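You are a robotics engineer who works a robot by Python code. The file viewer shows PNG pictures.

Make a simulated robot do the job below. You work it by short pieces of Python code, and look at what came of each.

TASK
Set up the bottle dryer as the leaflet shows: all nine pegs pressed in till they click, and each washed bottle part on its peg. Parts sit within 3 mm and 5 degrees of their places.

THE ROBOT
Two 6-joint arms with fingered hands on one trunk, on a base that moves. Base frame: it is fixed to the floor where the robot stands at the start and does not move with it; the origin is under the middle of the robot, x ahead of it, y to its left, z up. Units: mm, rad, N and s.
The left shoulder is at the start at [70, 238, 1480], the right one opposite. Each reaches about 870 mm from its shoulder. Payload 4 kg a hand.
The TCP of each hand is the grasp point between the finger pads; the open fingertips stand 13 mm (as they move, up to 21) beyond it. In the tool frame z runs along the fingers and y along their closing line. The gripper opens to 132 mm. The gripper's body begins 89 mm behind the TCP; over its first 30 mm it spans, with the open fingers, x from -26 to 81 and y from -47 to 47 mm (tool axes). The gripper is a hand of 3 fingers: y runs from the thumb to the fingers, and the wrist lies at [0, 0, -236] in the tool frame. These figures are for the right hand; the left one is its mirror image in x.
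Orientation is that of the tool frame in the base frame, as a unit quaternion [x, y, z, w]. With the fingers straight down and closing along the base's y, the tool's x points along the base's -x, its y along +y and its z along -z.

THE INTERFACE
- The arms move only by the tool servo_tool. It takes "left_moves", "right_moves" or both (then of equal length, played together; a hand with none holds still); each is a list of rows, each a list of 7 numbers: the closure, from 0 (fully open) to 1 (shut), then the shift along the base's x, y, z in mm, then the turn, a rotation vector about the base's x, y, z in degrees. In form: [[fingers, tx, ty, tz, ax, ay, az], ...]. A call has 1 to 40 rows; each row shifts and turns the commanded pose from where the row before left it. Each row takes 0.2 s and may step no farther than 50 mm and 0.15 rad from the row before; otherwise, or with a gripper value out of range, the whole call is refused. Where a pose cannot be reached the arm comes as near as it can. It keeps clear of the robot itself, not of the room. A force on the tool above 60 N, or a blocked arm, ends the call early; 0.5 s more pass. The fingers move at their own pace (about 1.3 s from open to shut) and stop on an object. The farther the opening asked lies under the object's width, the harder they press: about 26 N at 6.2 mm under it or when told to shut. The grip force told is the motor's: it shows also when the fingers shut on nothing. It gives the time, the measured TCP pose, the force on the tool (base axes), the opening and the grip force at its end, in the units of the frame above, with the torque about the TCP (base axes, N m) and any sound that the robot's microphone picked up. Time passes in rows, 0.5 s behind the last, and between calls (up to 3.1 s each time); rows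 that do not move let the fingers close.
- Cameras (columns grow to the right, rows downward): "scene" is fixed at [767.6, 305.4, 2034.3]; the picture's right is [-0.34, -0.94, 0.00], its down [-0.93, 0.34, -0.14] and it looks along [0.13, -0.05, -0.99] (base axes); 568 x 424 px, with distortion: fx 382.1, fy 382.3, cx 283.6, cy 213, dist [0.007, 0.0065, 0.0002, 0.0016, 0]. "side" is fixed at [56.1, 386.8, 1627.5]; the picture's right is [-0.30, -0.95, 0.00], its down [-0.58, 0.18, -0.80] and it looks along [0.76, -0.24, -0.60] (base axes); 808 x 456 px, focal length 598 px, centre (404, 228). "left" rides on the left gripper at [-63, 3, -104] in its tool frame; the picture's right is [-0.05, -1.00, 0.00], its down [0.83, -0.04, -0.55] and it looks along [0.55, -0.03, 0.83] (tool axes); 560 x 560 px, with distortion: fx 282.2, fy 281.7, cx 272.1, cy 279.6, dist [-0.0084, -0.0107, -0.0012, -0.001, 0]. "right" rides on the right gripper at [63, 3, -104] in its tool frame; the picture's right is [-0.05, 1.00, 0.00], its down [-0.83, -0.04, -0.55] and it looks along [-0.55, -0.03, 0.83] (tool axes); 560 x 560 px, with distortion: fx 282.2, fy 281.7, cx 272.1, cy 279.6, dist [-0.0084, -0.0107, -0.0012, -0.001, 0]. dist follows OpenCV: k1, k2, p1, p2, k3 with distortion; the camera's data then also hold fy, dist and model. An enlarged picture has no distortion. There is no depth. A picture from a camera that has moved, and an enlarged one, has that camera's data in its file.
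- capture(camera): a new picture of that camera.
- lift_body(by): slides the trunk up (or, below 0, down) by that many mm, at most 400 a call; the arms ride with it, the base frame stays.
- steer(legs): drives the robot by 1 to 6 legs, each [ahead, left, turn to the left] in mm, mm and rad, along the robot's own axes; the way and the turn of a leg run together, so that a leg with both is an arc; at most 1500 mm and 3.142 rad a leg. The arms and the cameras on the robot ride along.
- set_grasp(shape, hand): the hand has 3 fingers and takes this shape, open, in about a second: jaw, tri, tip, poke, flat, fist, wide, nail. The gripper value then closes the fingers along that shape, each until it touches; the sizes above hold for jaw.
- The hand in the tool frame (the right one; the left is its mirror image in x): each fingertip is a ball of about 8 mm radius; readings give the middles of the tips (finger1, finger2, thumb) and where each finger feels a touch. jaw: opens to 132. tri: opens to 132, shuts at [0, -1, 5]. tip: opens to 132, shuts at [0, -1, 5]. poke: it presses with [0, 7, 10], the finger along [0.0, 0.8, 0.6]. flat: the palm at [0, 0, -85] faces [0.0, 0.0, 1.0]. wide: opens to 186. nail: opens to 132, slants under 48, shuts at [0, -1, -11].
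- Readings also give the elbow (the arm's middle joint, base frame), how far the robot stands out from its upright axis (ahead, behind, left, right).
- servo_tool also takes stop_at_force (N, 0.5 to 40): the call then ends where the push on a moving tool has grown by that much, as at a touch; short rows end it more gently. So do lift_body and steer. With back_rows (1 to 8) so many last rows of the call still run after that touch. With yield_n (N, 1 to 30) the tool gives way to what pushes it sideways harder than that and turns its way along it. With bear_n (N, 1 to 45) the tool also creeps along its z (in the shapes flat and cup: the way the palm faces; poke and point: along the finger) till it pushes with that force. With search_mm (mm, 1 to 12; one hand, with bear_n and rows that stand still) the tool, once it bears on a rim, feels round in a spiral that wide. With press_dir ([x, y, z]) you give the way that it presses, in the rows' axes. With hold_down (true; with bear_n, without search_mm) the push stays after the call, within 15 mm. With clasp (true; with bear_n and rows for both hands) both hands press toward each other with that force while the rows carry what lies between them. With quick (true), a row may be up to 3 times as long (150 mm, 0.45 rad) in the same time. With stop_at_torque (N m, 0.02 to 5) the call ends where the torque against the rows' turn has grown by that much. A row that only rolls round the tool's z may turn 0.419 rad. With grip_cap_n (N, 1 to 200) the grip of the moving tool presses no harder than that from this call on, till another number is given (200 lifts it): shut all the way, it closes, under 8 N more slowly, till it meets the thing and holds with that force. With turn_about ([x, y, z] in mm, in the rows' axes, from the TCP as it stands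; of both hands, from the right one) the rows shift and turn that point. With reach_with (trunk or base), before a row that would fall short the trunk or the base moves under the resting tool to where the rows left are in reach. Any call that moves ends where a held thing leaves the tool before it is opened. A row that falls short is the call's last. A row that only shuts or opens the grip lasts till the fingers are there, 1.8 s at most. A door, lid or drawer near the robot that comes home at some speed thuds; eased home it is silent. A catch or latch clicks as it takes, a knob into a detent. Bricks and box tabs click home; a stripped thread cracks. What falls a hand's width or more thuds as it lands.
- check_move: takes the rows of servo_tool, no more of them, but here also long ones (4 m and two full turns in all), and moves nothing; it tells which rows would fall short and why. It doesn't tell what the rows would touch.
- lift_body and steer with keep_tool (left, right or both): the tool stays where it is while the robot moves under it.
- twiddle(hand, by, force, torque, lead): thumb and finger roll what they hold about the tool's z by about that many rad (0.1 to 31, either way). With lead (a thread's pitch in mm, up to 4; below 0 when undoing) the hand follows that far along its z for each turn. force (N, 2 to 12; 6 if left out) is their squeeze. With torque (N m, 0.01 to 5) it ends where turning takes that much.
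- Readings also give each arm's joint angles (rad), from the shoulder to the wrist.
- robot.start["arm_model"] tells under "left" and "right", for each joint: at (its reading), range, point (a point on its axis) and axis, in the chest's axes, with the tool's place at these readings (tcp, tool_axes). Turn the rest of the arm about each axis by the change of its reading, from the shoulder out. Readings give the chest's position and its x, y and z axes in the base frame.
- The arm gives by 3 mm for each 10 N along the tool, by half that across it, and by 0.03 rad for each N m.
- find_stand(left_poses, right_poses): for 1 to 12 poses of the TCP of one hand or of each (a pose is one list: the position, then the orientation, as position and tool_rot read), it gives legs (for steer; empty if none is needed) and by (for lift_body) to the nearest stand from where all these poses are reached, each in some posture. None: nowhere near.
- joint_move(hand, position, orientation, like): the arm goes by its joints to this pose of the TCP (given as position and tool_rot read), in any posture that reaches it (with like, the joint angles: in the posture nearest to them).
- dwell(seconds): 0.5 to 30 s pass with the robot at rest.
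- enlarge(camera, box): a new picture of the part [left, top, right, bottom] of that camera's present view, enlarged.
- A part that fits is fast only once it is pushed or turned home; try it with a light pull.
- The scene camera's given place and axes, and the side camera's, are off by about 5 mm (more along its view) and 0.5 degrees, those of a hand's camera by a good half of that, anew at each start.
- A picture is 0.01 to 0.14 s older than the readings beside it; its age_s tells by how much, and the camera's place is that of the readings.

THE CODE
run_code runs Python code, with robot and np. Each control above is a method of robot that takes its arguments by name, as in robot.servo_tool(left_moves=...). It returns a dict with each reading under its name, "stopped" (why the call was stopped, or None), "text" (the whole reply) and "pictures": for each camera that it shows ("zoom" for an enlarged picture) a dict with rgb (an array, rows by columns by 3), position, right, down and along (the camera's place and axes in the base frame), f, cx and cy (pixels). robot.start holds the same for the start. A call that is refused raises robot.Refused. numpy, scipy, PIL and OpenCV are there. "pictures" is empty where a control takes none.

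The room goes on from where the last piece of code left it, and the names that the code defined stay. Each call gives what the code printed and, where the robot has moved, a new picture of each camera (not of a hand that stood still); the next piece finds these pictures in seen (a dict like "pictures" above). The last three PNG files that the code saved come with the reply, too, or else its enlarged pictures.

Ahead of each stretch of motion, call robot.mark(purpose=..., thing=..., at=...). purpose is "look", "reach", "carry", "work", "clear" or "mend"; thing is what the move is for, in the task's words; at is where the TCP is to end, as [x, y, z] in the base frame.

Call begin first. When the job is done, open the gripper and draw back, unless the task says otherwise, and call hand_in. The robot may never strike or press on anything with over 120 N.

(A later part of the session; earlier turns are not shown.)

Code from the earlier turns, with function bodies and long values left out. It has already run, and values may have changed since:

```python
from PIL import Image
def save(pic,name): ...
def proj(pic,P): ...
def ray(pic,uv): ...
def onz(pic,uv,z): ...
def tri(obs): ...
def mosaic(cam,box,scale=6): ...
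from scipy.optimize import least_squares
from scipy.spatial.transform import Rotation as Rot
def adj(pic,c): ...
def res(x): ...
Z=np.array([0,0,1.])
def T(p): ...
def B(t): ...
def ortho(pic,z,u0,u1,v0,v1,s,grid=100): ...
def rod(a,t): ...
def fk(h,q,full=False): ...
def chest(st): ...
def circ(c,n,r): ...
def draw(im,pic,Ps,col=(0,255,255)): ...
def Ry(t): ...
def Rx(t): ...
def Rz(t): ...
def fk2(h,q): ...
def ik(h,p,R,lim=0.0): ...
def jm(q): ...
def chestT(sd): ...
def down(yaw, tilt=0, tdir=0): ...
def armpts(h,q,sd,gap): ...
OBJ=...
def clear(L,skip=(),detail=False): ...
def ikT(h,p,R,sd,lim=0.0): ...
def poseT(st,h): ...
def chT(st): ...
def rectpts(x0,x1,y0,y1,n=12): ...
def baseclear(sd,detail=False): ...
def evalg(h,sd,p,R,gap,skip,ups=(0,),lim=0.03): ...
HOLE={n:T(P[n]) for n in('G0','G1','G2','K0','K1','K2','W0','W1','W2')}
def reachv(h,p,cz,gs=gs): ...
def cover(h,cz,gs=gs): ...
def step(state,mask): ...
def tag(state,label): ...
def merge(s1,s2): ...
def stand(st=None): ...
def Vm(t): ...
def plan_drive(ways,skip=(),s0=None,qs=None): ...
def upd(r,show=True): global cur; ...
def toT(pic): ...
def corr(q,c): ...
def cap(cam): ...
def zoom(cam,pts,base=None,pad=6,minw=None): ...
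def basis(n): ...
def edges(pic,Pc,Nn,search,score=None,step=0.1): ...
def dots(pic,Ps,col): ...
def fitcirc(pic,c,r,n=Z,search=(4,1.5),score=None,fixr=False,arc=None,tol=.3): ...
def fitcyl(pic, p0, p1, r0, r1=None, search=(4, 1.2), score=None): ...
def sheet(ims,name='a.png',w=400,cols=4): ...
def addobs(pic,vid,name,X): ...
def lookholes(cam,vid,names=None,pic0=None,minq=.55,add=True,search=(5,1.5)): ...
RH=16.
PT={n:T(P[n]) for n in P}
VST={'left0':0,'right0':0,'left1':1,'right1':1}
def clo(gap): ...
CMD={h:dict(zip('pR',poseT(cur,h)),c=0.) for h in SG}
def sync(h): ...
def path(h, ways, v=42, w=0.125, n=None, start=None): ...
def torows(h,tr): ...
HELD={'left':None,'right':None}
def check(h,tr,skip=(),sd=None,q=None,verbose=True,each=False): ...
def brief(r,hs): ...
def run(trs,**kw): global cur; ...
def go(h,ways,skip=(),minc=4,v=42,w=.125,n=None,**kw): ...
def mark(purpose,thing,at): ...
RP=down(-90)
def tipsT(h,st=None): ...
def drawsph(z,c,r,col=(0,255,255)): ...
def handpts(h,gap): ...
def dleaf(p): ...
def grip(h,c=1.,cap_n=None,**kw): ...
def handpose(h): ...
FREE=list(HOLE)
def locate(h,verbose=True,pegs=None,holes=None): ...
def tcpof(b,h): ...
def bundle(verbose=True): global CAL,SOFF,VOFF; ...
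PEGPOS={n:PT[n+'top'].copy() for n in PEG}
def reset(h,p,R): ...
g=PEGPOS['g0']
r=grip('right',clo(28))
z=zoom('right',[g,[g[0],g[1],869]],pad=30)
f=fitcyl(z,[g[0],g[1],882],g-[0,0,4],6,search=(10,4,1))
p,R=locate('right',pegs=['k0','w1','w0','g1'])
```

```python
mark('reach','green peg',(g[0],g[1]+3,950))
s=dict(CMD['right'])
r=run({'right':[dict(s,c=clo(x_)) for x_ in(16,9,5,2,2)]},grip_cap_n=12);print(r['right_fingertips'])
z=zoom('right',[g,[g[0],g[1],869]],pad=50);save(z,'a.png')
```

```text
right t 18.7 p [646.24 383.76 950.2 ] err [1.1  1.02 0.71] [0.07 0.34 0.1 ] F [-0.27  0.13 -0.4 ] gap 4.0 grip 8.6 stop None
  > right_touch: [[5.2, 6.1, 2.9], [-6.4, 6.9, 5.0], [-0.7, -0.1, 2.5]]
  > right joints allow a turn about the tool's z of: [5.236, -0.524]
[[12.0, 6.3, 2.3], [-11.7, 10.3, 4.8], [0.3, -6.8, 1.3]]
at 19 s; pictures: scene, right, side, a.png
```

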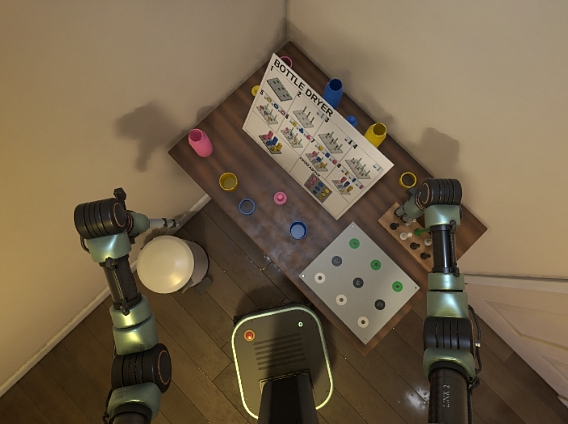

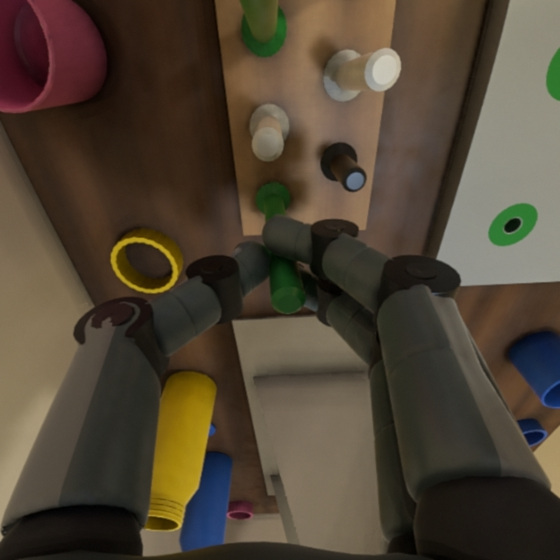

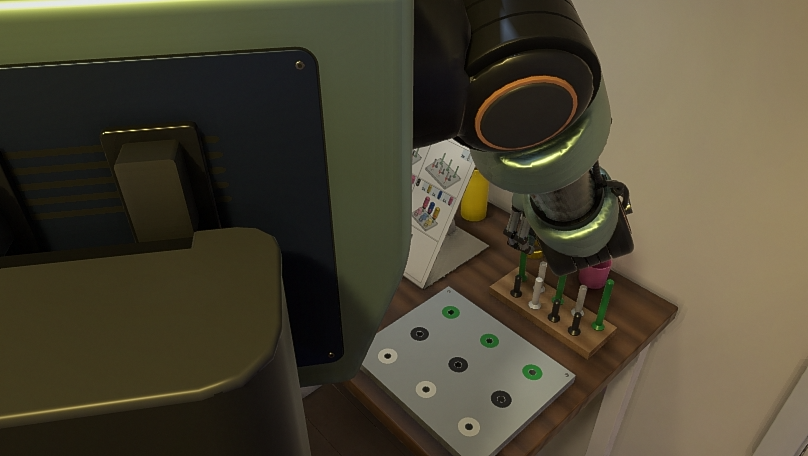

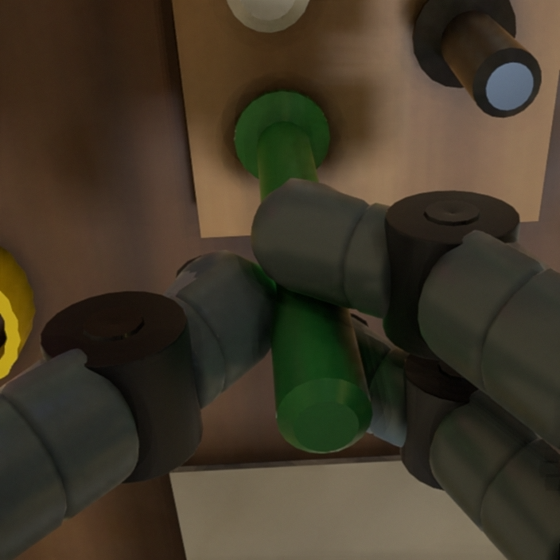

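```python
z=zoom('right',[g,[g[0],g[1],869]],pad=30)
grn=lambda im:(im[...,1]-.5*(im[...,0]+im[...,2]))/(im.sum(-1)+30)*400
f=fitcyl(z,[g[0],g[1],882],g-[0,4,4],6,search=(6,2,1),score=grn);print(f[0]-g,f[1]-g,f[2:4])
f1=fitcirc(z,[g[0],g[1],870],10.3,search=(3,1));print(f1)
f2=fitcirc(z,f[1]+[0,0,2],6,search=(3,1));print(f2)
Image.fromarray(z['ov']).save('a.png')
for cam in('side','scene'):
    z=zoom(cam,[g,[g[0],g[1],869]],pad=10);f=fitcyl(z,[g[0],g[1],880],[g[0],g[1]-2,925],6,search=(4,2,1),score=grn);print(cam,f[0]-g,f[1]-g,f[2:]);Image.fromarray(z['ov']).save(cam+'.png')
```

```text
[  0.08  -0.82 -90.9 ] [ 0.05 -4.62 -4.03] (np.float64(-0.5835336345434528), np.float64(0.3333333333333333))
(array([645.91, 379.68, 870.  ]), np.float64(10.950953436441512), np.float64(0.8333333333333334))
(array([644.22, 374.48, 970.82]), np.float64(5.999421639853942), np.float64(0.9333333333333333))
side [  0.59   0.41 -92.84] [ -0.02  -2.02 -47.86] (np.float64(-0.24666666666666184), np.float64(1.0), array([0.82, 0.57, 0.04]))
scene [ -3.01   1.07 -92.87] [ -2.15  -1.03 -47.8 ] (np.float64(-0.4828246707146766), np.float64(0.36666666666666664), array([ 0.9 , -0.43, -0.03]))
at 19 s; pictures: a.png, side.png, scene.png
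```

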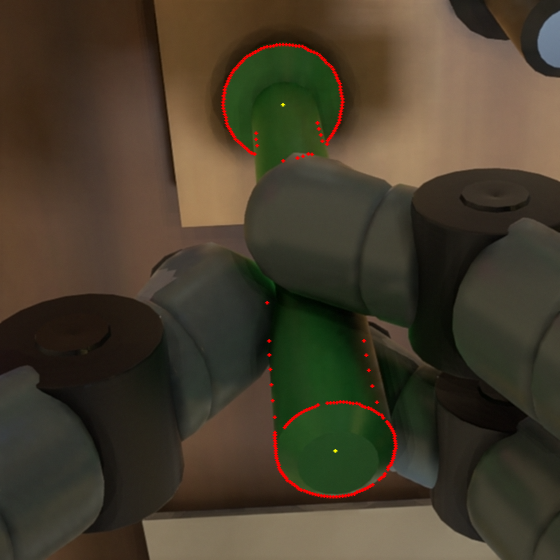

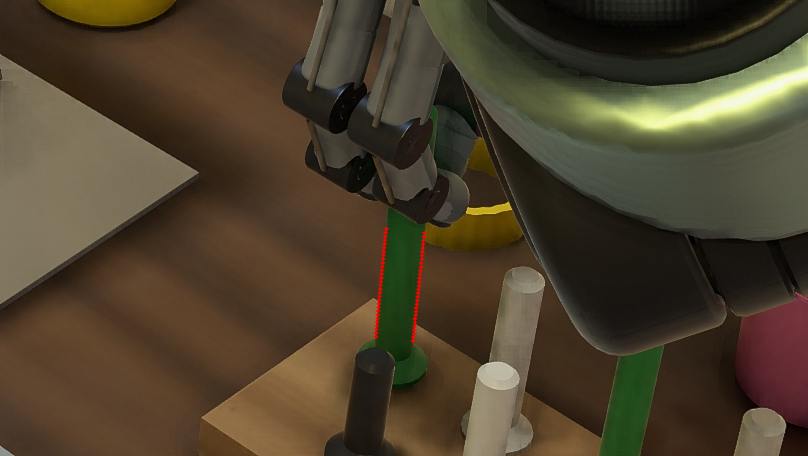

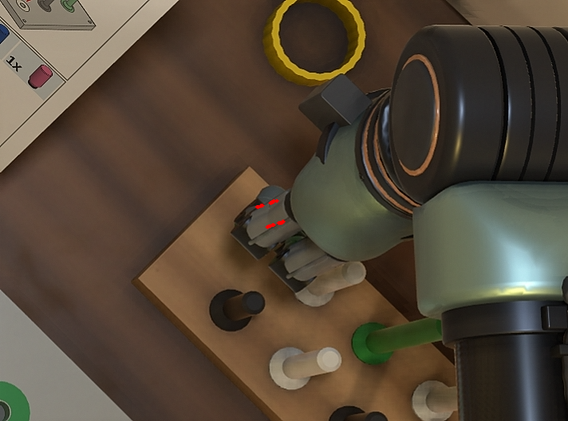

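```python
reset('right',(g[0]+.7,g[1]+1.7,949.4),RP)
G=HOLE['G0'];mark('carry','green peg',(G[0],G[1]+5.5,950))
del OBJ['g0'],PEGPOS['g0']
HELD['right']=np.array([[0,5.5,z_,6] for z_ in(20,40,60,88)]+[[0,5.5,78,9]],float)
x0,y0=g[0]+1,g[1]+5.5
tr=path('right',[((x0,y0,950),RP,None)],n=1)
tr+=path('right',[((x0,y0,970),RP,None),((x0-3,y0-10,1005),RP,None),((G[0]+3,G[1]+50,1005),RP,None),((G[0],G[1]+5.5,972),RP,None)],v=32,start=tr[-1])
check('right',tr[3:])
r=run({'right':tr});print(r['right_fingertips'])
z=zoom('right',[CMD['right']['p']+[0,0,25],G],pad=40);save(z,'a.png')
z=zoom('side',[CMD['right']['p']+[0,0,25],G],pad=10);save(z,'b.png')
```

```text
right 7 rows; clearance (10.0, 'table', 46, 6) joint margin (0.2, 'j5', 3) max dq 0.21 q end [ 0.1   0.27  0.    1.67  0.28 -1.76 -2.11]
right t 21.7 p [620.06 223.63 973.  ] err [0.22 1.39 1.  ] [0.19 0.31 0.1 ] F [-0.24  0.44  1.4 ] gap 1.5 grip 8.4 stop None
  > right_touch: [[4.9, 5.1, 3.8], [-6.6, 7.3, 4.6], [0.5, -0.2, 2.8]]
  > right joints allow a turn about the tool's z of: [5.061, -0.873]
[[11.9, 4.7, 4.1], [-12.4, 8.8, 5.4], [0.0, -6.0, 2.3]]
at 22 s; pictures: scene, right, side, a.png, b.png
```

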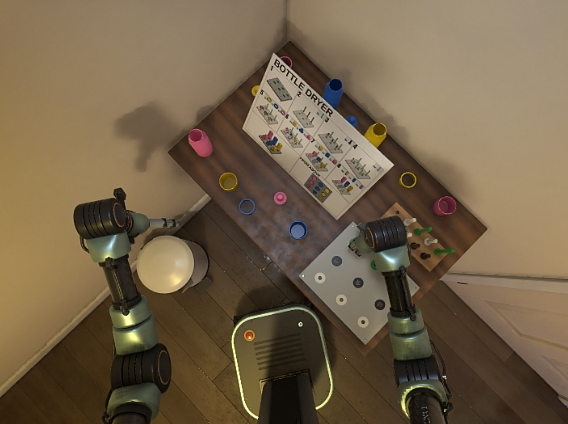

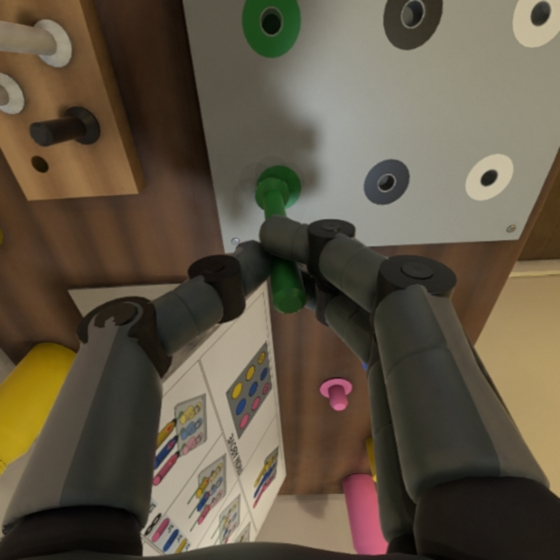

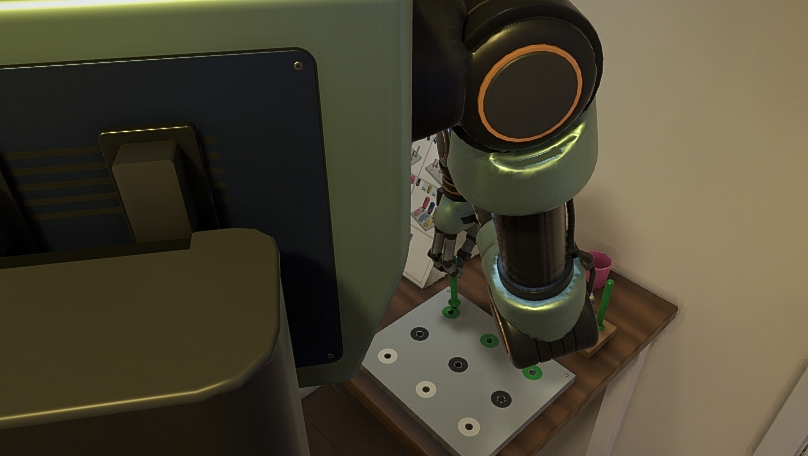

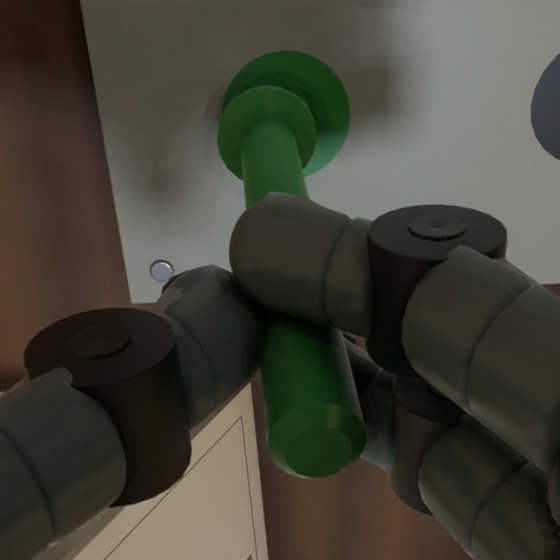

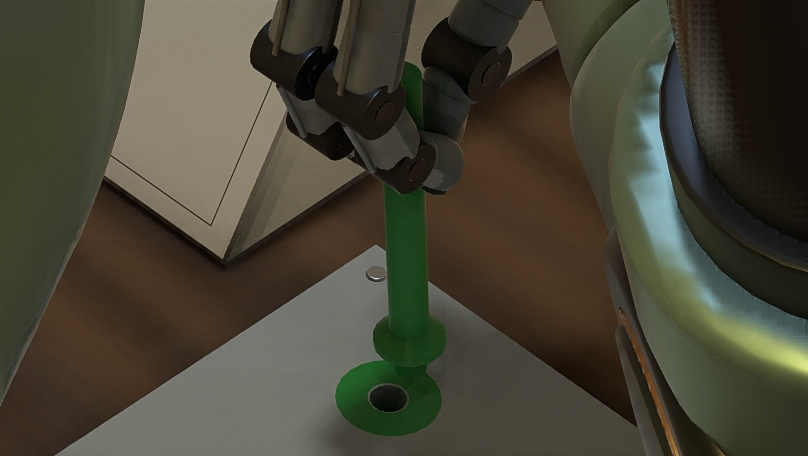

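```python
FIX={}
_corr=corr
def corr(q,c):
    o=_corr(q,c)
    for k,(rp,dx,Rm) in FIX.items():
        if np.linalg.norm(rp-q['position'])<.15:
            o['position']=o['position']+dx
            for a in('right','down','along'): o[a]=Rm@o[a]
    return o
def locate(h,verbose=True,pegs=None,holes=None,setcmd=True):
    FIX.pop(h,None);b=cap(h);rs=[]
    for n in (FREE if holes is None else holes):
        z=zoom(h,circ(HOLE[n],Z,21),b)
        if z is None: continue
        f=fitcirc(z,HOLE[n],RH,search=(5,1.5))
        if f is None or f[2]<.45 or abs(f[1]-15.88)>.4: continue
        d=f[0]-z['position'];a1,a2,_=basis(d);rs+=[(n,HOLE[n],a1,z['position']),(n,HOLE[n],a2,z['position'])]
    for n in (PEGPOS if pegs is None else pegs):
        t=PEGPOS[n];lo=np.array([t[0],t[1],882.])
        if np.hypot(*(t-b['position'])[:2])>260: continue
        z=zoom(h,[t,lo],b,pad=25)
        if z is None: continue
        f=fitcyl(z,lo,t-[0,0,4],6,search=(4,1))
        if f is None or f[3]<.65 or abs(f[2])>.3 or np.linalg.norm((f[0]-f[1])[:2])>.8: continue
        m=(f[0]+f[1])/2;nn=np.cross(f[1]-f[0],m-z['position']);nn/=np.linalg.norm(nn);rs.append((n,(lo+t-[0,0,4])/2,nn,z['position']))
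    c0=b['position']
    def res(x):
        Rm=Rot.from_rotvec(x[3:]).as_matrix()
        return np.r_[[(X-c-x[:3])@(Rm@nn)/.15 for n,X,nn,c in rs],x[:3]/1.,x[3:]/.002]
    so=least_squares(res,np.zeros(6),loss='soft_l1',x_scale=[1,1,1,.003,.003,.003]);x=so.x;Rm=Rot.from_rotvec(x[3:]).as_matrix()
    p,R=tcpof(b,h);p2=c0+x[:3]+Rm@(p-c0);R2=Rm@R;FIX[h]=(b['raw'][0],x[:3],Rm)
    if verbose: print('locate',sorted({r[0] for r in rs}),'read',p,'seen',p2,'cmd',CMD[h]['p'],'rms',np.sqrt(np.mean(so.fun**2)).round(2))
    if setcmd: reset(h,p2,R2)
    return p2,R2
VST['right3']=1;lookholes('right','right3',minq=.7);bundle()
for n in PEGPOS: PEGPOS[n]=PT[n+'top'].copy()
p,R=locate('right')
PL={'g':104.,'w':63.3,'k':41.}
def pegpose(h,kind,top,bot,cams_=('side',),show=True):
    # top: centre of the top face, bot: centre of the flange's underside
    L=PL[kind];ims=[];top=np.array(top,float);bot=np.array(bot,float);t0=top.copy();sc=grn if kind=='g' else None
    z=zoom(h,[top,bot],pad=30);ax=(top-bot)/np.linalg.norm(top-bot);cons=[]
    f=fitcirc(z,top-2*ax,6,ax,search=(4,1),fixr=True)
    if f and f[2]>.4:
        a1,a2,_=basis(f[0]-z['position']);cons+=[(L-2,a1,z['position'],.15),(L-2,a2,z['position'],.15)]
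    f2=fitcirc(z,bot+1*ax,10.95,ax,search=(7,2,1),fixr=True)
    if f2 and f2[2]>.35:
        a1,a2,_=basis(f2[0]-z['position']);cons+=[(1,a1,z['position'],.15),(1,a2,z['position'],.15)];bot=f2[0]-ax
    q=[f and round(f[2],2),f2 and round(f2[2],2)];ims.append(z['ov'])
    for c in cams_:
        zz=zoom(c,[top,bot],pad=8);ax=(top-bot)/np.linalg.norm(top-bot);hi=L-50 if kind=='g' else L-38
        f3=fitcirc(zz,bot+ax,10.95,ax,search=(4,1),fixr=True)
        if f3 and f3[2]>.45:
            a1,a2,_=basis(f3[0]-zz['position']);cons+=[(1,a1,zz['position'],.25),(1,a2,zz['position'],.25)]
        f4=None
        if hi>20:
            f4=fitcyl(zz,bot+10*ax,bot+hi*ax,6,search=(4,1),score=sc)
            if f4 and f4[3]>.6:
                nn=np.cross(f4[1]-f4[0],f4[0]-zz['position']);nn/=np.linalg.norm(nn);cons+=[(10,nn,zz['position'],.2),(hi,nn,zz['position'],.2)]
        q+=[f3 and round(f3[2],2),f4 and round(f4[3],2)];ims.append(zz['ov'])
    def unp(x): a=np.array([x[3],x[4],1.]);return x[:3],a/np.linalg.norm(a)
    def res(x):
        b,a=unp(x);return np.r_[[(b+s*a-o)@nn/sg for s,nn,o,sg in cons],(b+L*a-t0)/[1.5,3,1.5],x[3:]/.1]
    so=least_squares(res,np.r_[bot,0,0],loss='soft_l1');b,a=unp(so.x)
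    print('peg bot',b,'top',b+L*a,'tilt',np.degrees(a[:2]),'q',q,'rms',np.sqrt(np.mean(so.fun**2)).round(2))
    if show: sheet(ims,w=560)
    return b,a
b,a=pegpose('right','g',p+[-1,-7,23.5],p+[0,-1,-80.5]);print(b-G,HOLE['G0'])
```

```text
right G0 [0.25 1.48] 15.8 0.73
right K0 [0.36 1.59] 15.83 1.0
right W0 [0.48 1.6 ] 15.9 1.0
rms 0.38
scene [-0.1   0.19 -0.08] [-0.54  0.07 -0.41] sd [2.51 2.62 2.01] [0.13 0.13 0.08]
side [ 0.06 -1.47  6.32] [-0.09  0.12  0.08] sd [1.49 1.65 1.69] [0.08 0.09 0.06]
left [ 0.13  0.82 -0.09] [-0.    0.03 -0.12] sd [0.58 0.55 1.19] [0.11 0.1  0.1 ]
right [2.06 0.35 7.44] [-0.25 -0.12  0.15] sd [0.52 0.51 1.19] [0.11 0.09 0.09]
G0 [619.71 217.07 868.92] [0.64 0.57 1.14]
G2 [799.6  217.42 868.92] [0.68 0.63 1.14]
W0 [620.04  69.18 868.94] [0.64 0.59 1.12]
W2 [799.85  69.51 868.89] [0.68 0.63 1.15]
g0top [645.02 380.03 972.77] [0.87 0.74 1.17]
k2top [792.21 340.11 909.8 ] [0.81 0.73 1.2 ]
locate ['G0', 'G1', 'K0', 'K1', 'W0', 'W1', 'k0'] read [620.2  224.02 973.  ] seen [619.92 222.89 973.05] cmd [619.84 222.24 972.  ] rms 0.53
peg bot [622.78 221.49 891.62] top [617.25 215.33 995.29] tilt [-3.05 -3.4 ] q [np.float64(0.61), np.float64(0.78), np.float64(0.57), np.float64(1.0)] rms 0.6
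[ 2.94  4.75 22.59] [619.71 217.07 868.92]
at 22 s; pictures: a.png
```

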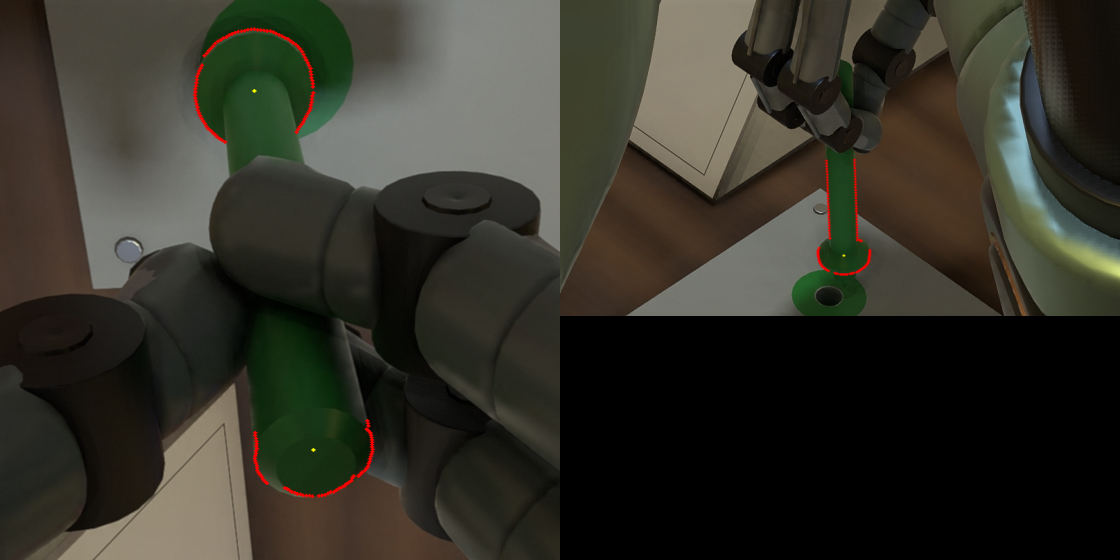

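```python
def upright(h,b,a,target):
    v=np.cross(a,Z);s=np.linalg.norm(v);Rc=rod(v/s,np.arcsin(s)) if s>1e-9 else np.eye(3)
    return np.array(target)+Rc@(CMD[h]['p']-b),Rc@CMD[h]['R']
G=HOLE['G0']
p1,R1=upright('right',b,a,G+[0,0,17])
run({'right':path('right',[(p1,R1,None)],n=2)})
p,R=locate('right',setcmd=False)
b,a=pegpose('right','g',G+[0,0,121],G+[0,0,17]);print(b-G)
z=zoom('side',[G+[0,0,25],G],pad=5);save(z,'b.png')
```

```text
right t 22.6 p [620.86 225.13 967.6 ] err [-0.32  1.84  0.44] [-0.03  0.03 -0.09] F [ 0.27 -0.13 -0.1 ] gap 1.5 grip 8.2 stop None
  > right_touch: [[6.2, 5.2, 3.8], [-5.8, 6.9, 5.5], [-0.4, 0.8, 3.0]]
  > right joints allow a turn about the tool's z of: [5.061, -0.873]
locate ['G0', 'G1', 'K0', 'W0', 'W1', 'k0'] read [620.81 225.9  967.42] seen [621.63 225.28 967.27] cmd [621.18 223.3  967.16] rms 0.54
peg bot [620.5  219.26 886.37] top [620.07 218.93 990.37] tilt [-0.23 -0.18] q [np.float64(0.79), np.float64(0.68), np.float64(0.59), np.float64(1.0)] rms 0.45
[ 0.79  2.19 17.45]
at 23 s; pictures: scene, right, side, a.png, b.png
```

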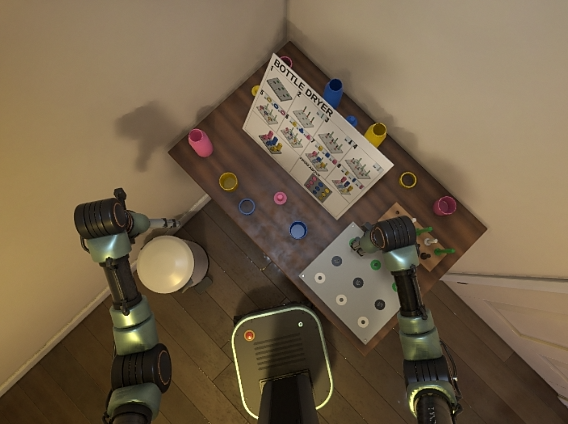

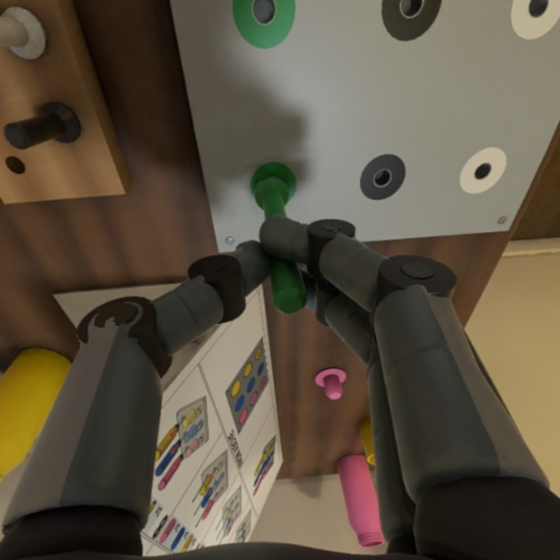

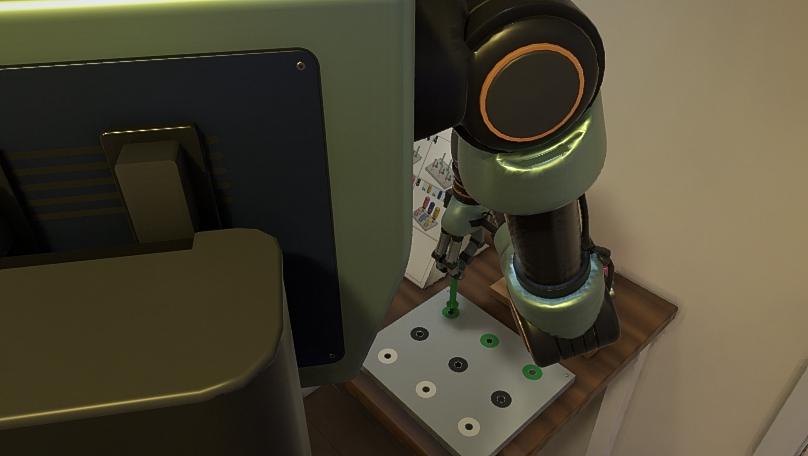

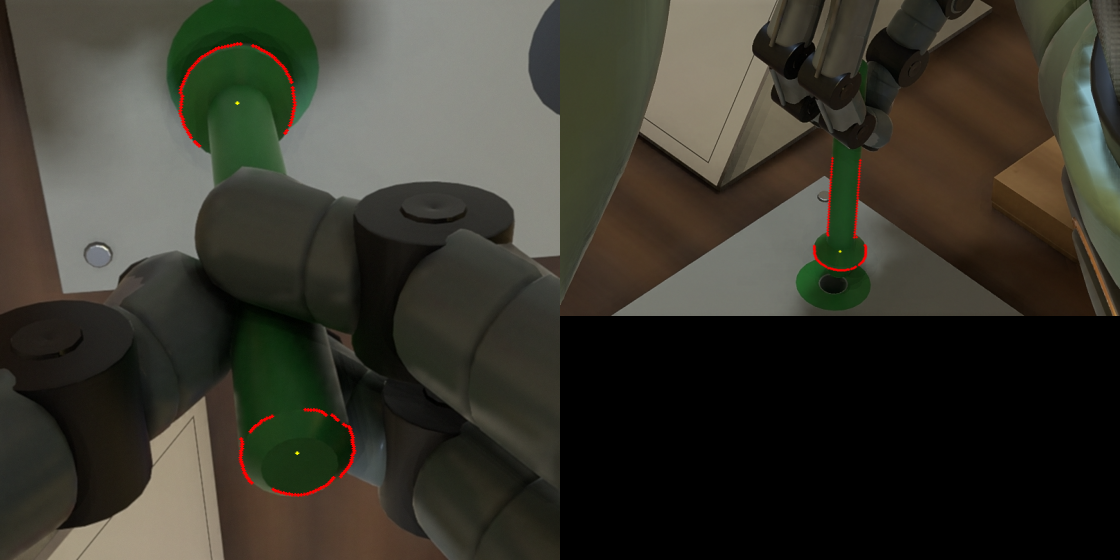

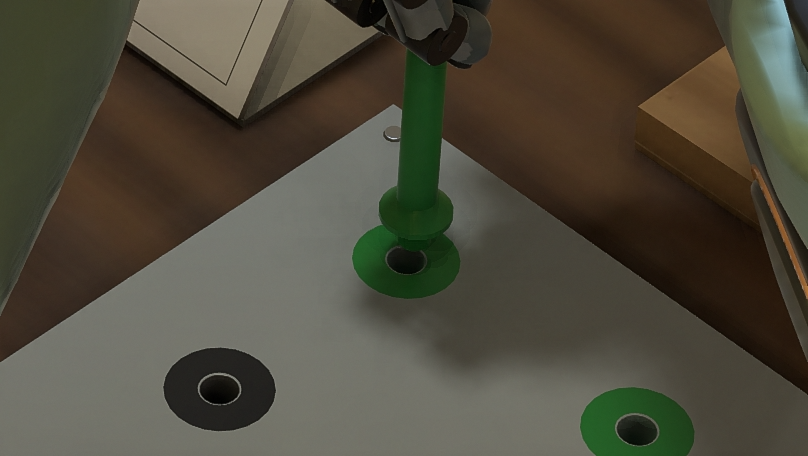

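```python
p,R=locate('right')
b,a=pegpose('right','g',G+[0,2,121],G+[0,2,17]);print(b-G)
p1,R1=upright('right',b,a,G+[0,0,14])
mark('work','green peg',p1-[0,0,14])
tr=[dict(p=p1-[0,0,dz],R=R1,c=CMD['right']['c']) for dz in(0,1,4,7,10,13,16,19)]
r=run({'right':tr},stop_at_force=12);print(r['right_fingertips'])
p,R=locate('right')
b,a=pegpose('right','g',G+[0,0,106],G+[0,0,2]);print(b-G)
z=zoom('side',[G+[0,0,25],G],pad=5);save(z,'b.png')
```

```text
locate ['G0', 'G1', 'K0', 'W0', 'W1', 'k0'] read [620.81 225.9  967.42] seen [621.63 225.28 967.27] cmd [621.18 223.3  967.16] rms 0.54
peg bot [620.46 219.23 886.32] top [620.02 218.96 990.32] tilt [-0.24 -0.15] q [np.float64(0.83), np.float64(0.7), np.float64(0.58), np.float64(0.98)] rms 0.51
[ 0.75  2.15 17.4 ]
right t 24.7 p [621.13 222.37 948.6 ] err [-0.09 -0.97  3.75] [-0.11  0.15 -0.07] F [0.15 1.03 9.7 ] gap 0.0 grip 12.0 stop None
  > right_touch: [[6.3, 7.0, -0.2], [-6.3, 9.8, -0.9], [1.1, 3.0, 1.9]]
  > right joints allow a turn about the tool's z of: [5.061, -0.873]
[[11.8, 3.4, 3.4], [-12.3, 5.5, 4.4], [-0.2, -2.6, 0.6]]
locate ['G0', 'K0', 'W0'] read [620.19 222.19 949.14] seen [620.79 222.1  949.46] cmd [621.22 223.33 944.85] rms 0.28
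peg bot [620.13 216.47 873.4 ] top [618.96 212.8  977.33] tilt [-0.64 -2.02] q [np.float64(0.31), np.float64(0.63), np.float64(0.63), np.float64(0.97)] rms 0.98
[ 0.42 -0.6   4.48]
at 25 s; pictures: scene, right, side, a.png, b.png
```

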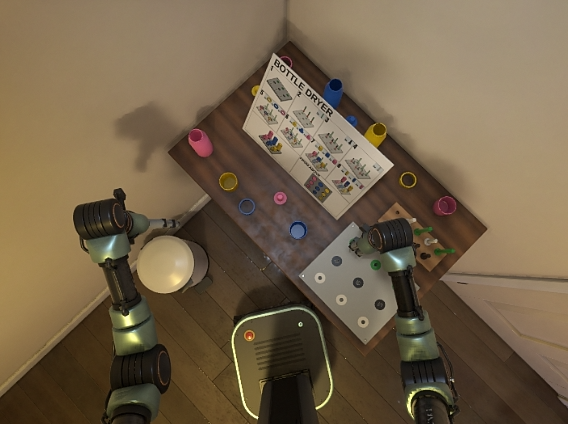

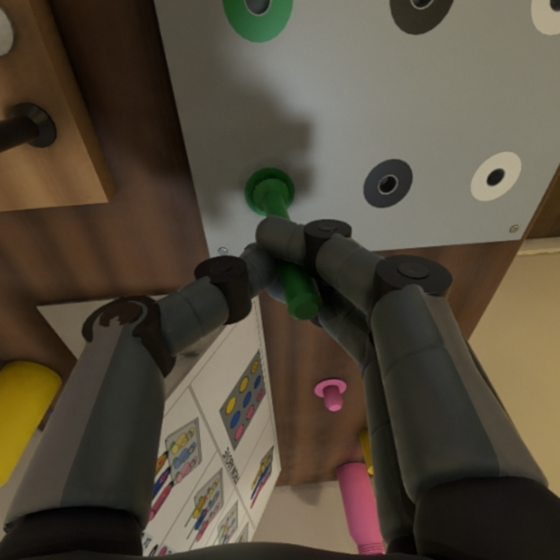

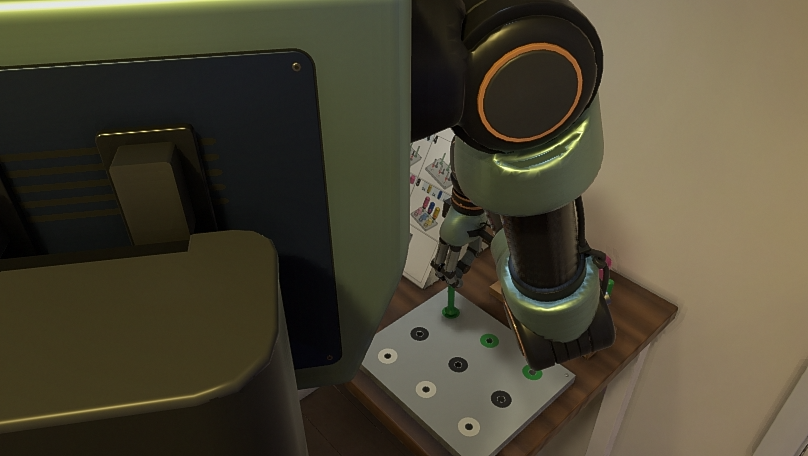

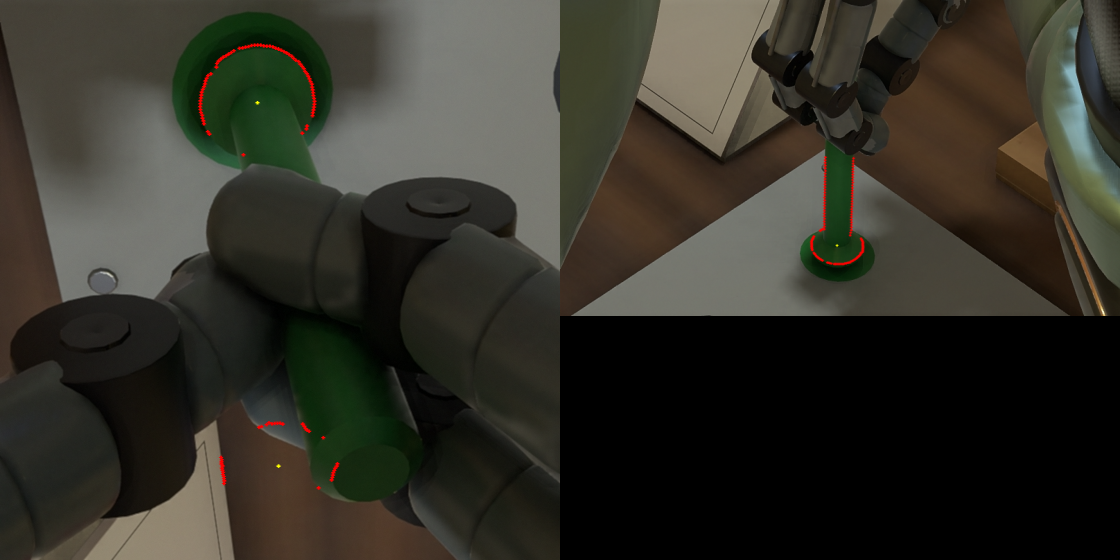

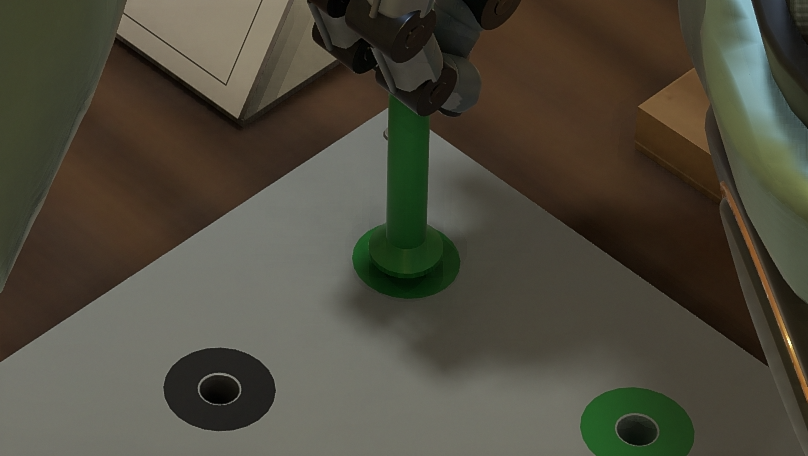

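```python
sync_p=CMD['right']['p'].copy()
# the commanded pose lies about 4 mm under the loaded one
CMD['right']['p']=sync_p-[0,0,3.5]
mark('work','green peg',G+[0,0,112])
R0_=CMD['right']['R']
tr=[dict(p=sync_p+[0,1.5,0],R=R0_,c=clo(8)),dict(p=sync_p+[0,0,0],R=R0_,c=clo(24)),dict(p=sync_p+[0,-3,4],R=R0_,c=clo(30))]
tr+=path('right',[(G+[0,0,110],RP,clo(30)),(G+[0,0,126],RP,clo(26))],start=tr[-1],v=25)
tr+=[dict(tr[-1],c=1.)]
r=run({'right':tr},grip_cap_n=200);print(r['right_fingertips'])
p,R=locate('right')
z=zoom('right',[G+[0,0,125],G],pad=40);save(z,'c.png')
z=zoom('side',[G+[0,0,125],G],pad=5);save(z,'b.png')
```

```text
right t 28.0 p [618.92 217.33 992.9 ] err [-0.79  0.26 -2.02] [ 0.2  -0.16 -0.35] F [0.4  0.15 0.1 ] gap 0.0 grip 25.8 stop None
  > right joints allow a turn about the tool's z of: [5.061, -0.873]
[[11.6, 3.9, 4.3], [-11.9, 4.4, 4.2], [-0.2, -3.8, 2.4]]
locate ['G0', 'G1', 'K0', 'K1', 'W0', 'W1', 'k0', 'w1'] read [620.67 216.21 993.79] seen [620.13 217.11 992.9 ] cmd [619.71 217.07 994.92] rms 0.7
at 28 s; pictures: scene, right, side, c.png, b.png
```

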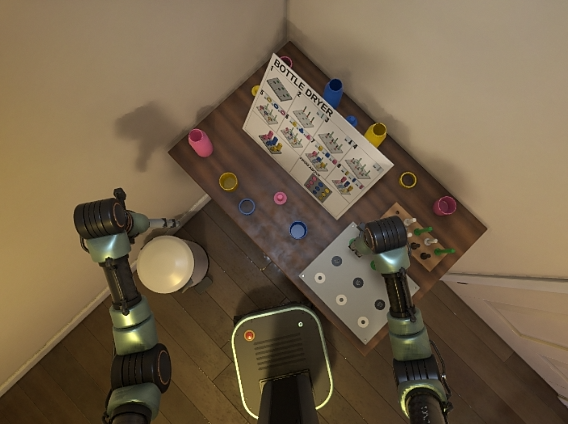

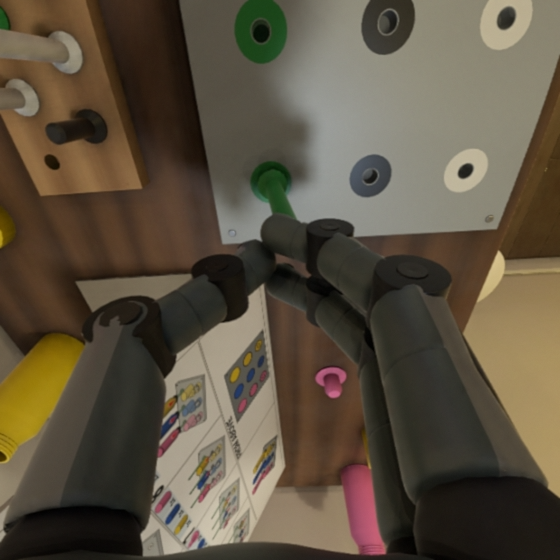

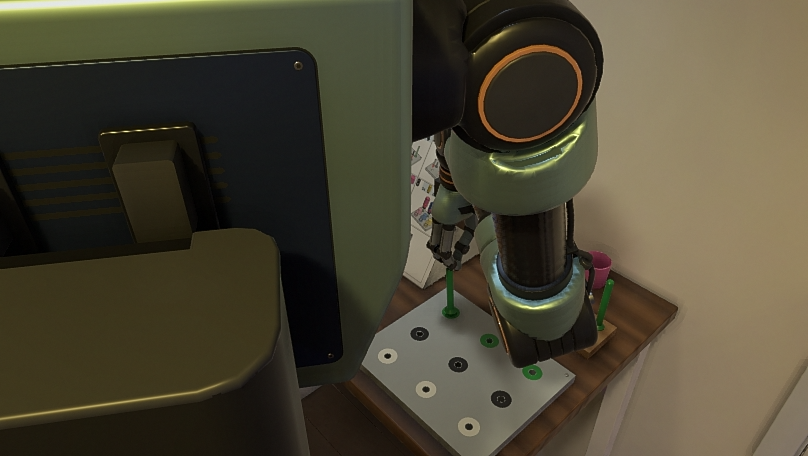

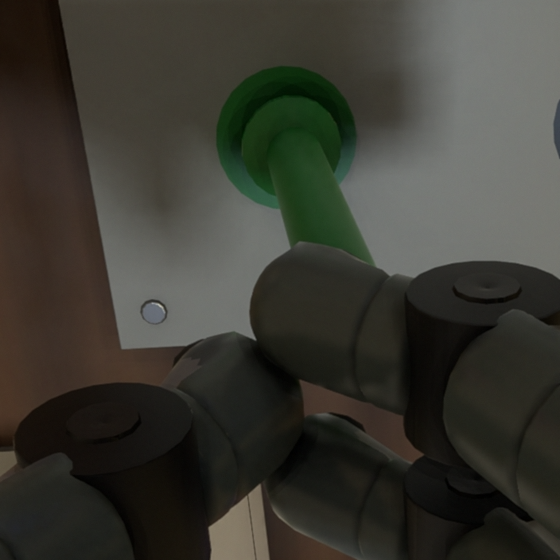

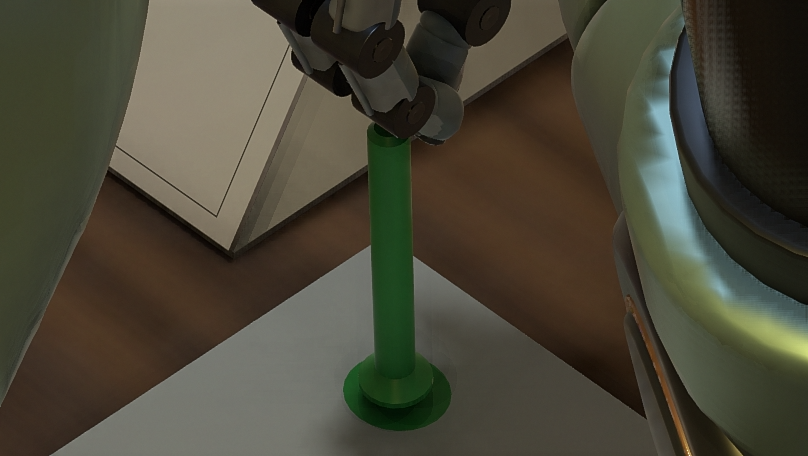

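```python
def standing(h,kind,G,guess=(0,0),cams_=('side',),lift=4.5,srch=8):
    # axis of a peg standing loose in hole G; pivots just under the plate's top
    L=PL[kind];piv=G-[0,0,2];sc=grn if kind=='g' else None;cons=[];ims=[];a=np.array([guess[0]/L,guess[1]/L,1.]);a/=np.linalg.norm(a)
    for c in (h,)+tuple(cams_):
        z=zoom(c,[G,G+[0,0,L+8]],pad=30 if c==h else 8)
        hi=(L*.55 if c==h else L-12)+6
        f=fitcyl(z,piv+(lift+10)*a,piv+hi*a,6,search=(srch,3,1),score=sc)
        if f and f[3]>.5 and abs(f[2])<.6:
            nn=np.cross(f[1]-f[0],f[0]-z['position']);nn/=np.linalg.norm(nn);cons+=[(lift+10,nn,z['position'],.3),(hi,nn,z['position'],.2)]
        print('  ',c,f and (round(f[2],2),round(f[3],2)));ims.append(z['ov'])
    def res(x):
        a=np.r_[x[2:],1];a/=np.linalg.norm(a);b=piv+[x[0],x[1],0];return np.r_[[(b+s*a-o)@nn/sg for s,nn,o,sg in cons],x[:2]/.4,x[2:]/.15]
    so=least_squares(res,np.zeros(4),loss='soft_l1');x=so.x;a=np.r_[x[2:],1];a/=np.linalg.norm(a);top=piv+[x[0],x[1],0]+a*(L+2+lift)
    print('standing: top-G',top-G,'tilt',np.degrees(a[:2]),'base',x[:2],'rms',np.sqrt(np.mean(so.fun**2)).round(2));sheet(ims,w=560)
    return top,a
top,a=standing('right','g',G,(0,-9))
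```

```text
right (np.float64(-0.56), np.float64(0.6))
   side (np.float64(-0.28), np.float64(0.95))
standing: top-G [  1.47 -12.24 107.82] tilt [ 0.77 -6.29] base [-0.01 -0.11] rms 0.29
at 28 s; pictures: a.png
```

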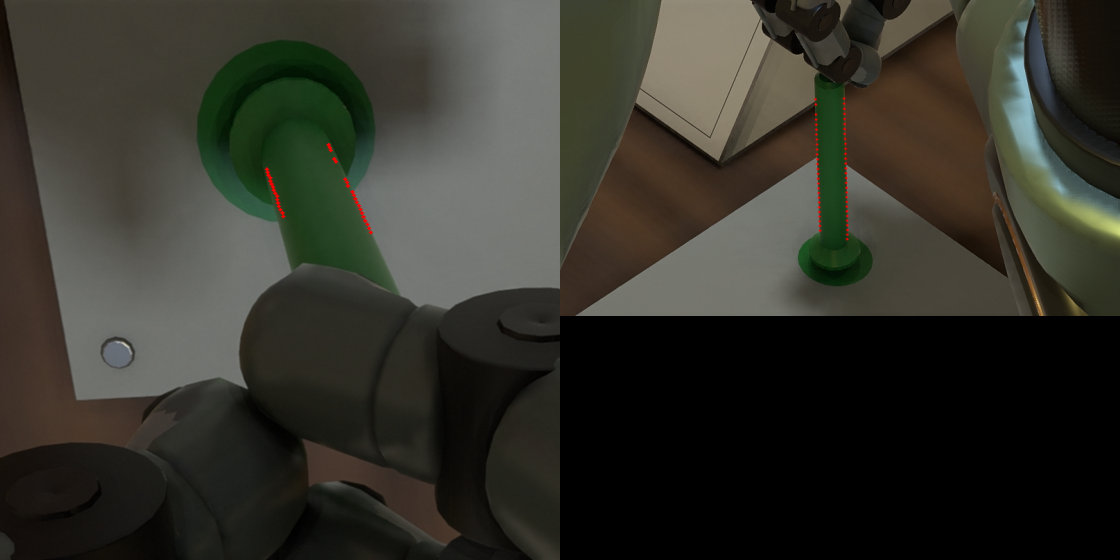

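```python
t=top-G
tr=[dict(p=G+q_,R=RP,c=1.) for q_ in ([t[0],t[1]-1.5,123.5],[t[0],t[1]-2.5,120],[t[0],t[1]-2.5,117],[t[0]*.7,t[1]*.7-2.5,116.5],[t[0]*.3,t[1]*.3-2.5,116.5],[0,-2.5,116.5])]
r=run({'right':tr},stop_at_force=15);print(r['right_fingertips'])
p,R=locate('right',setcmd=False);top2,a=standing('right','g',G,(0,0))
z=zoom('side',[G+[0,0,125],G],pad=5);save(z,'b.png')
```

```text
right t 30.0 p [618.8 214.2 987.6] err [-0.91 -0.38  2.18] [-0.09  0.14  0.1 ] F [ 0.59 -1.59  7.7 ] gap 0.0 grip 25.9 stop None
  > right joints allow a turn about the tool's z of: [5.061, -0.873]
[[11.6, 1.1, 3.3], [-12.6, 1.7, 2.9], [0.4, 0.6, -0.1]]
locate ['G0', 'G1', 'K0', 'K1', 'W0', 'W1', 'k0', 'w1'] read [617.99 213.16 988.87] seen [619.49 213.71 988.83] cmd [619.71 214.57 985.42] rms 0.67
   right (np.float64(-0.54), np.float64(0.68))
   side (np.float64(-0.27), np.float64(0.95))
standing: top-G [ -2.06  -1.79 108.47] tilt [-1.08 -0.85] base [ 0.03 -0.15] rms 0.24
at 30 s; pictures: scene, right, side, a.png, b.png
```

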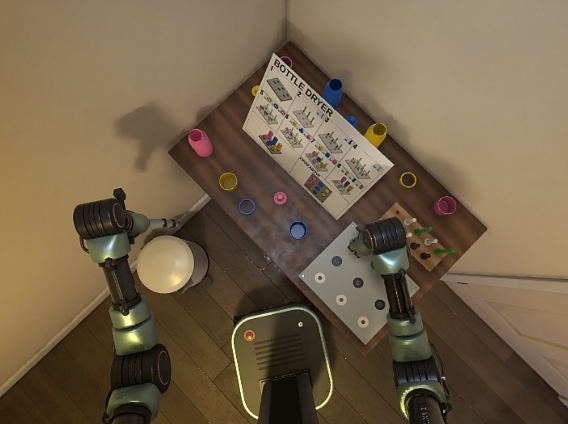

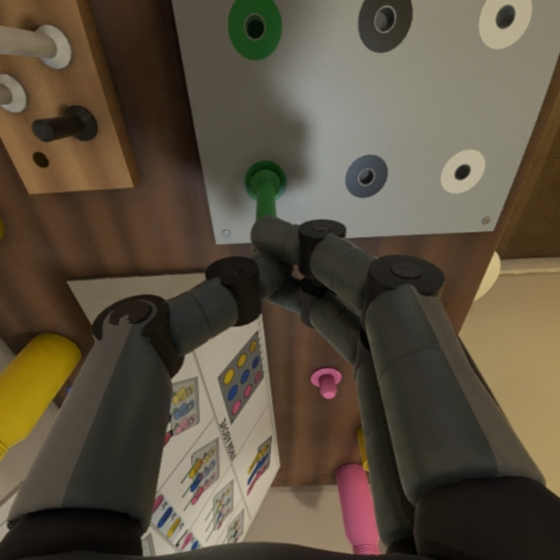

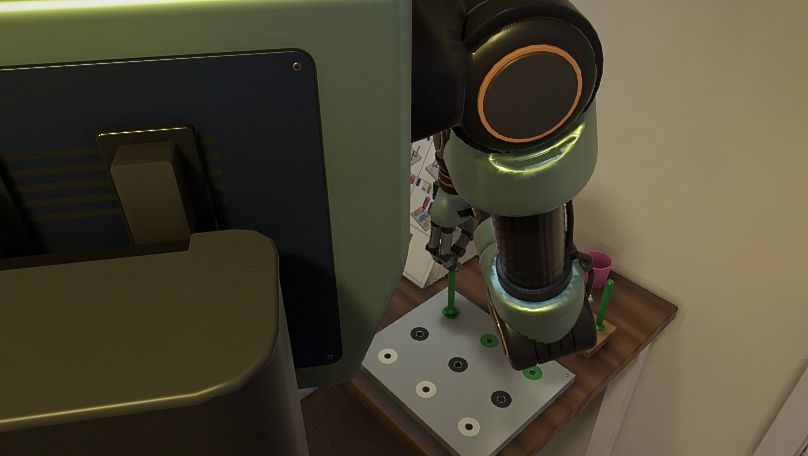

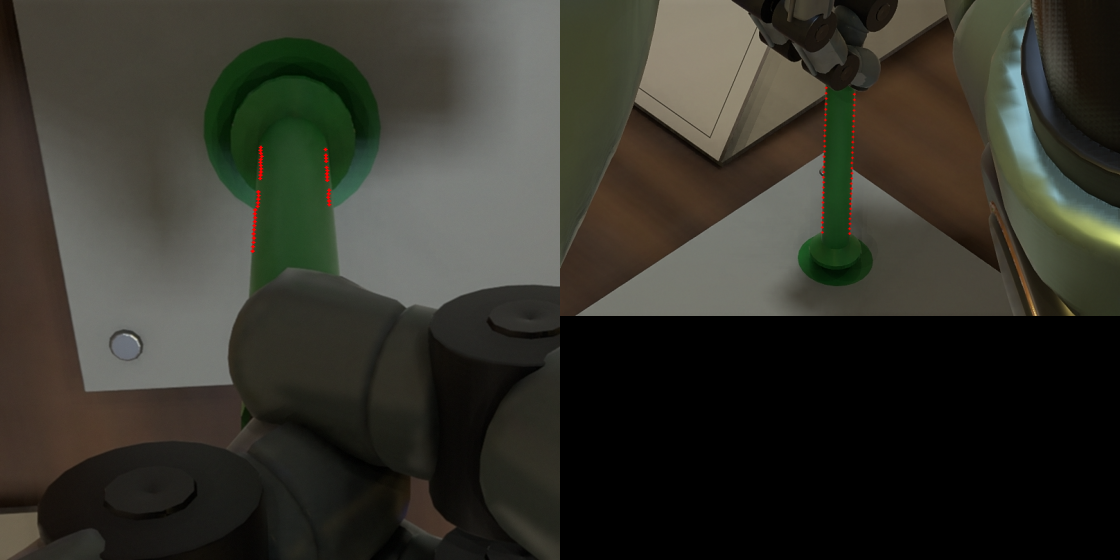

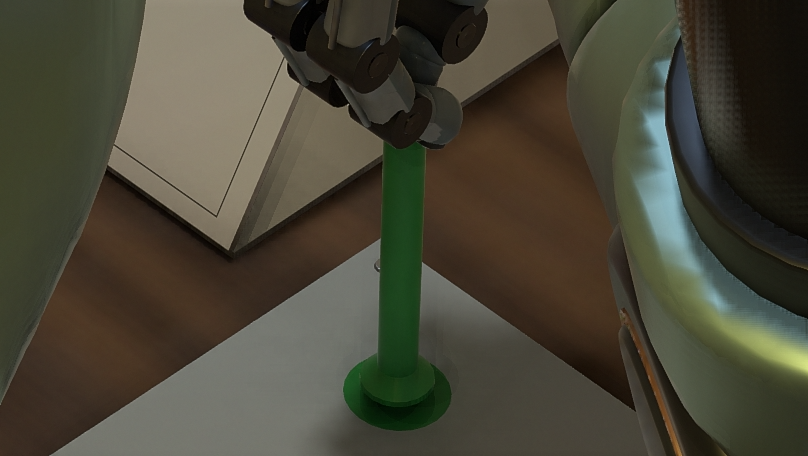

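```python
s=CMD['right']['p'].copy()
tr=[dict(p=s+[1.5,1.5,-dz],R=RP,c=1.) for dz in(1,3,5,7,9,11,13)]
r=run({'right':tr},stop_at_force=25);print(r['right_fingertips'])
p,R=locate('right',setcmd=False);top2,a=standing('right','g',G,(0,0),lift=0)
z=zoom('side',[G+[0,0,125],G],pad=5);save(z,'b.png')
```

```text
right t 31.8 p [619.14 215.91 981.7 ] err [-2.07 -0.17  9.28] [0.1  0.45 0.1 ] F [ 0.85 -0.06 20.3 ] gap 0.0 grip 26.2 stop None
  > right_touch: [-, -, [0.8, 3.6, 3.8]]
  > right joints allow a turn about the tool's z of: [5.061, -0.873]
  > heard: snap
[[11.6, 1.1, 3.3], [-11.7, 0.7, 2.5], [0.2, 3.1, -2.5]]
locate ['G0', 'G1', 'K0', 'K1', 'W0', 'W1', 'k0'] read [619.28 215.77 981.82] seen [619.55 216.2  982.21] cmd [621.21 216.07 972.42] rms 0.47
   right (np.float64(-0.23), np.float64(0.6))
   side (np.float64(-0.28), np.float64(0.9))
standing: top-G [ -0.75  -2.5  103.96] tilt [-0.34 -1.44] base [-0.12  0.17] rms 0.35
at 32 s; pictures: scene, right, side, a.png, b.png
```

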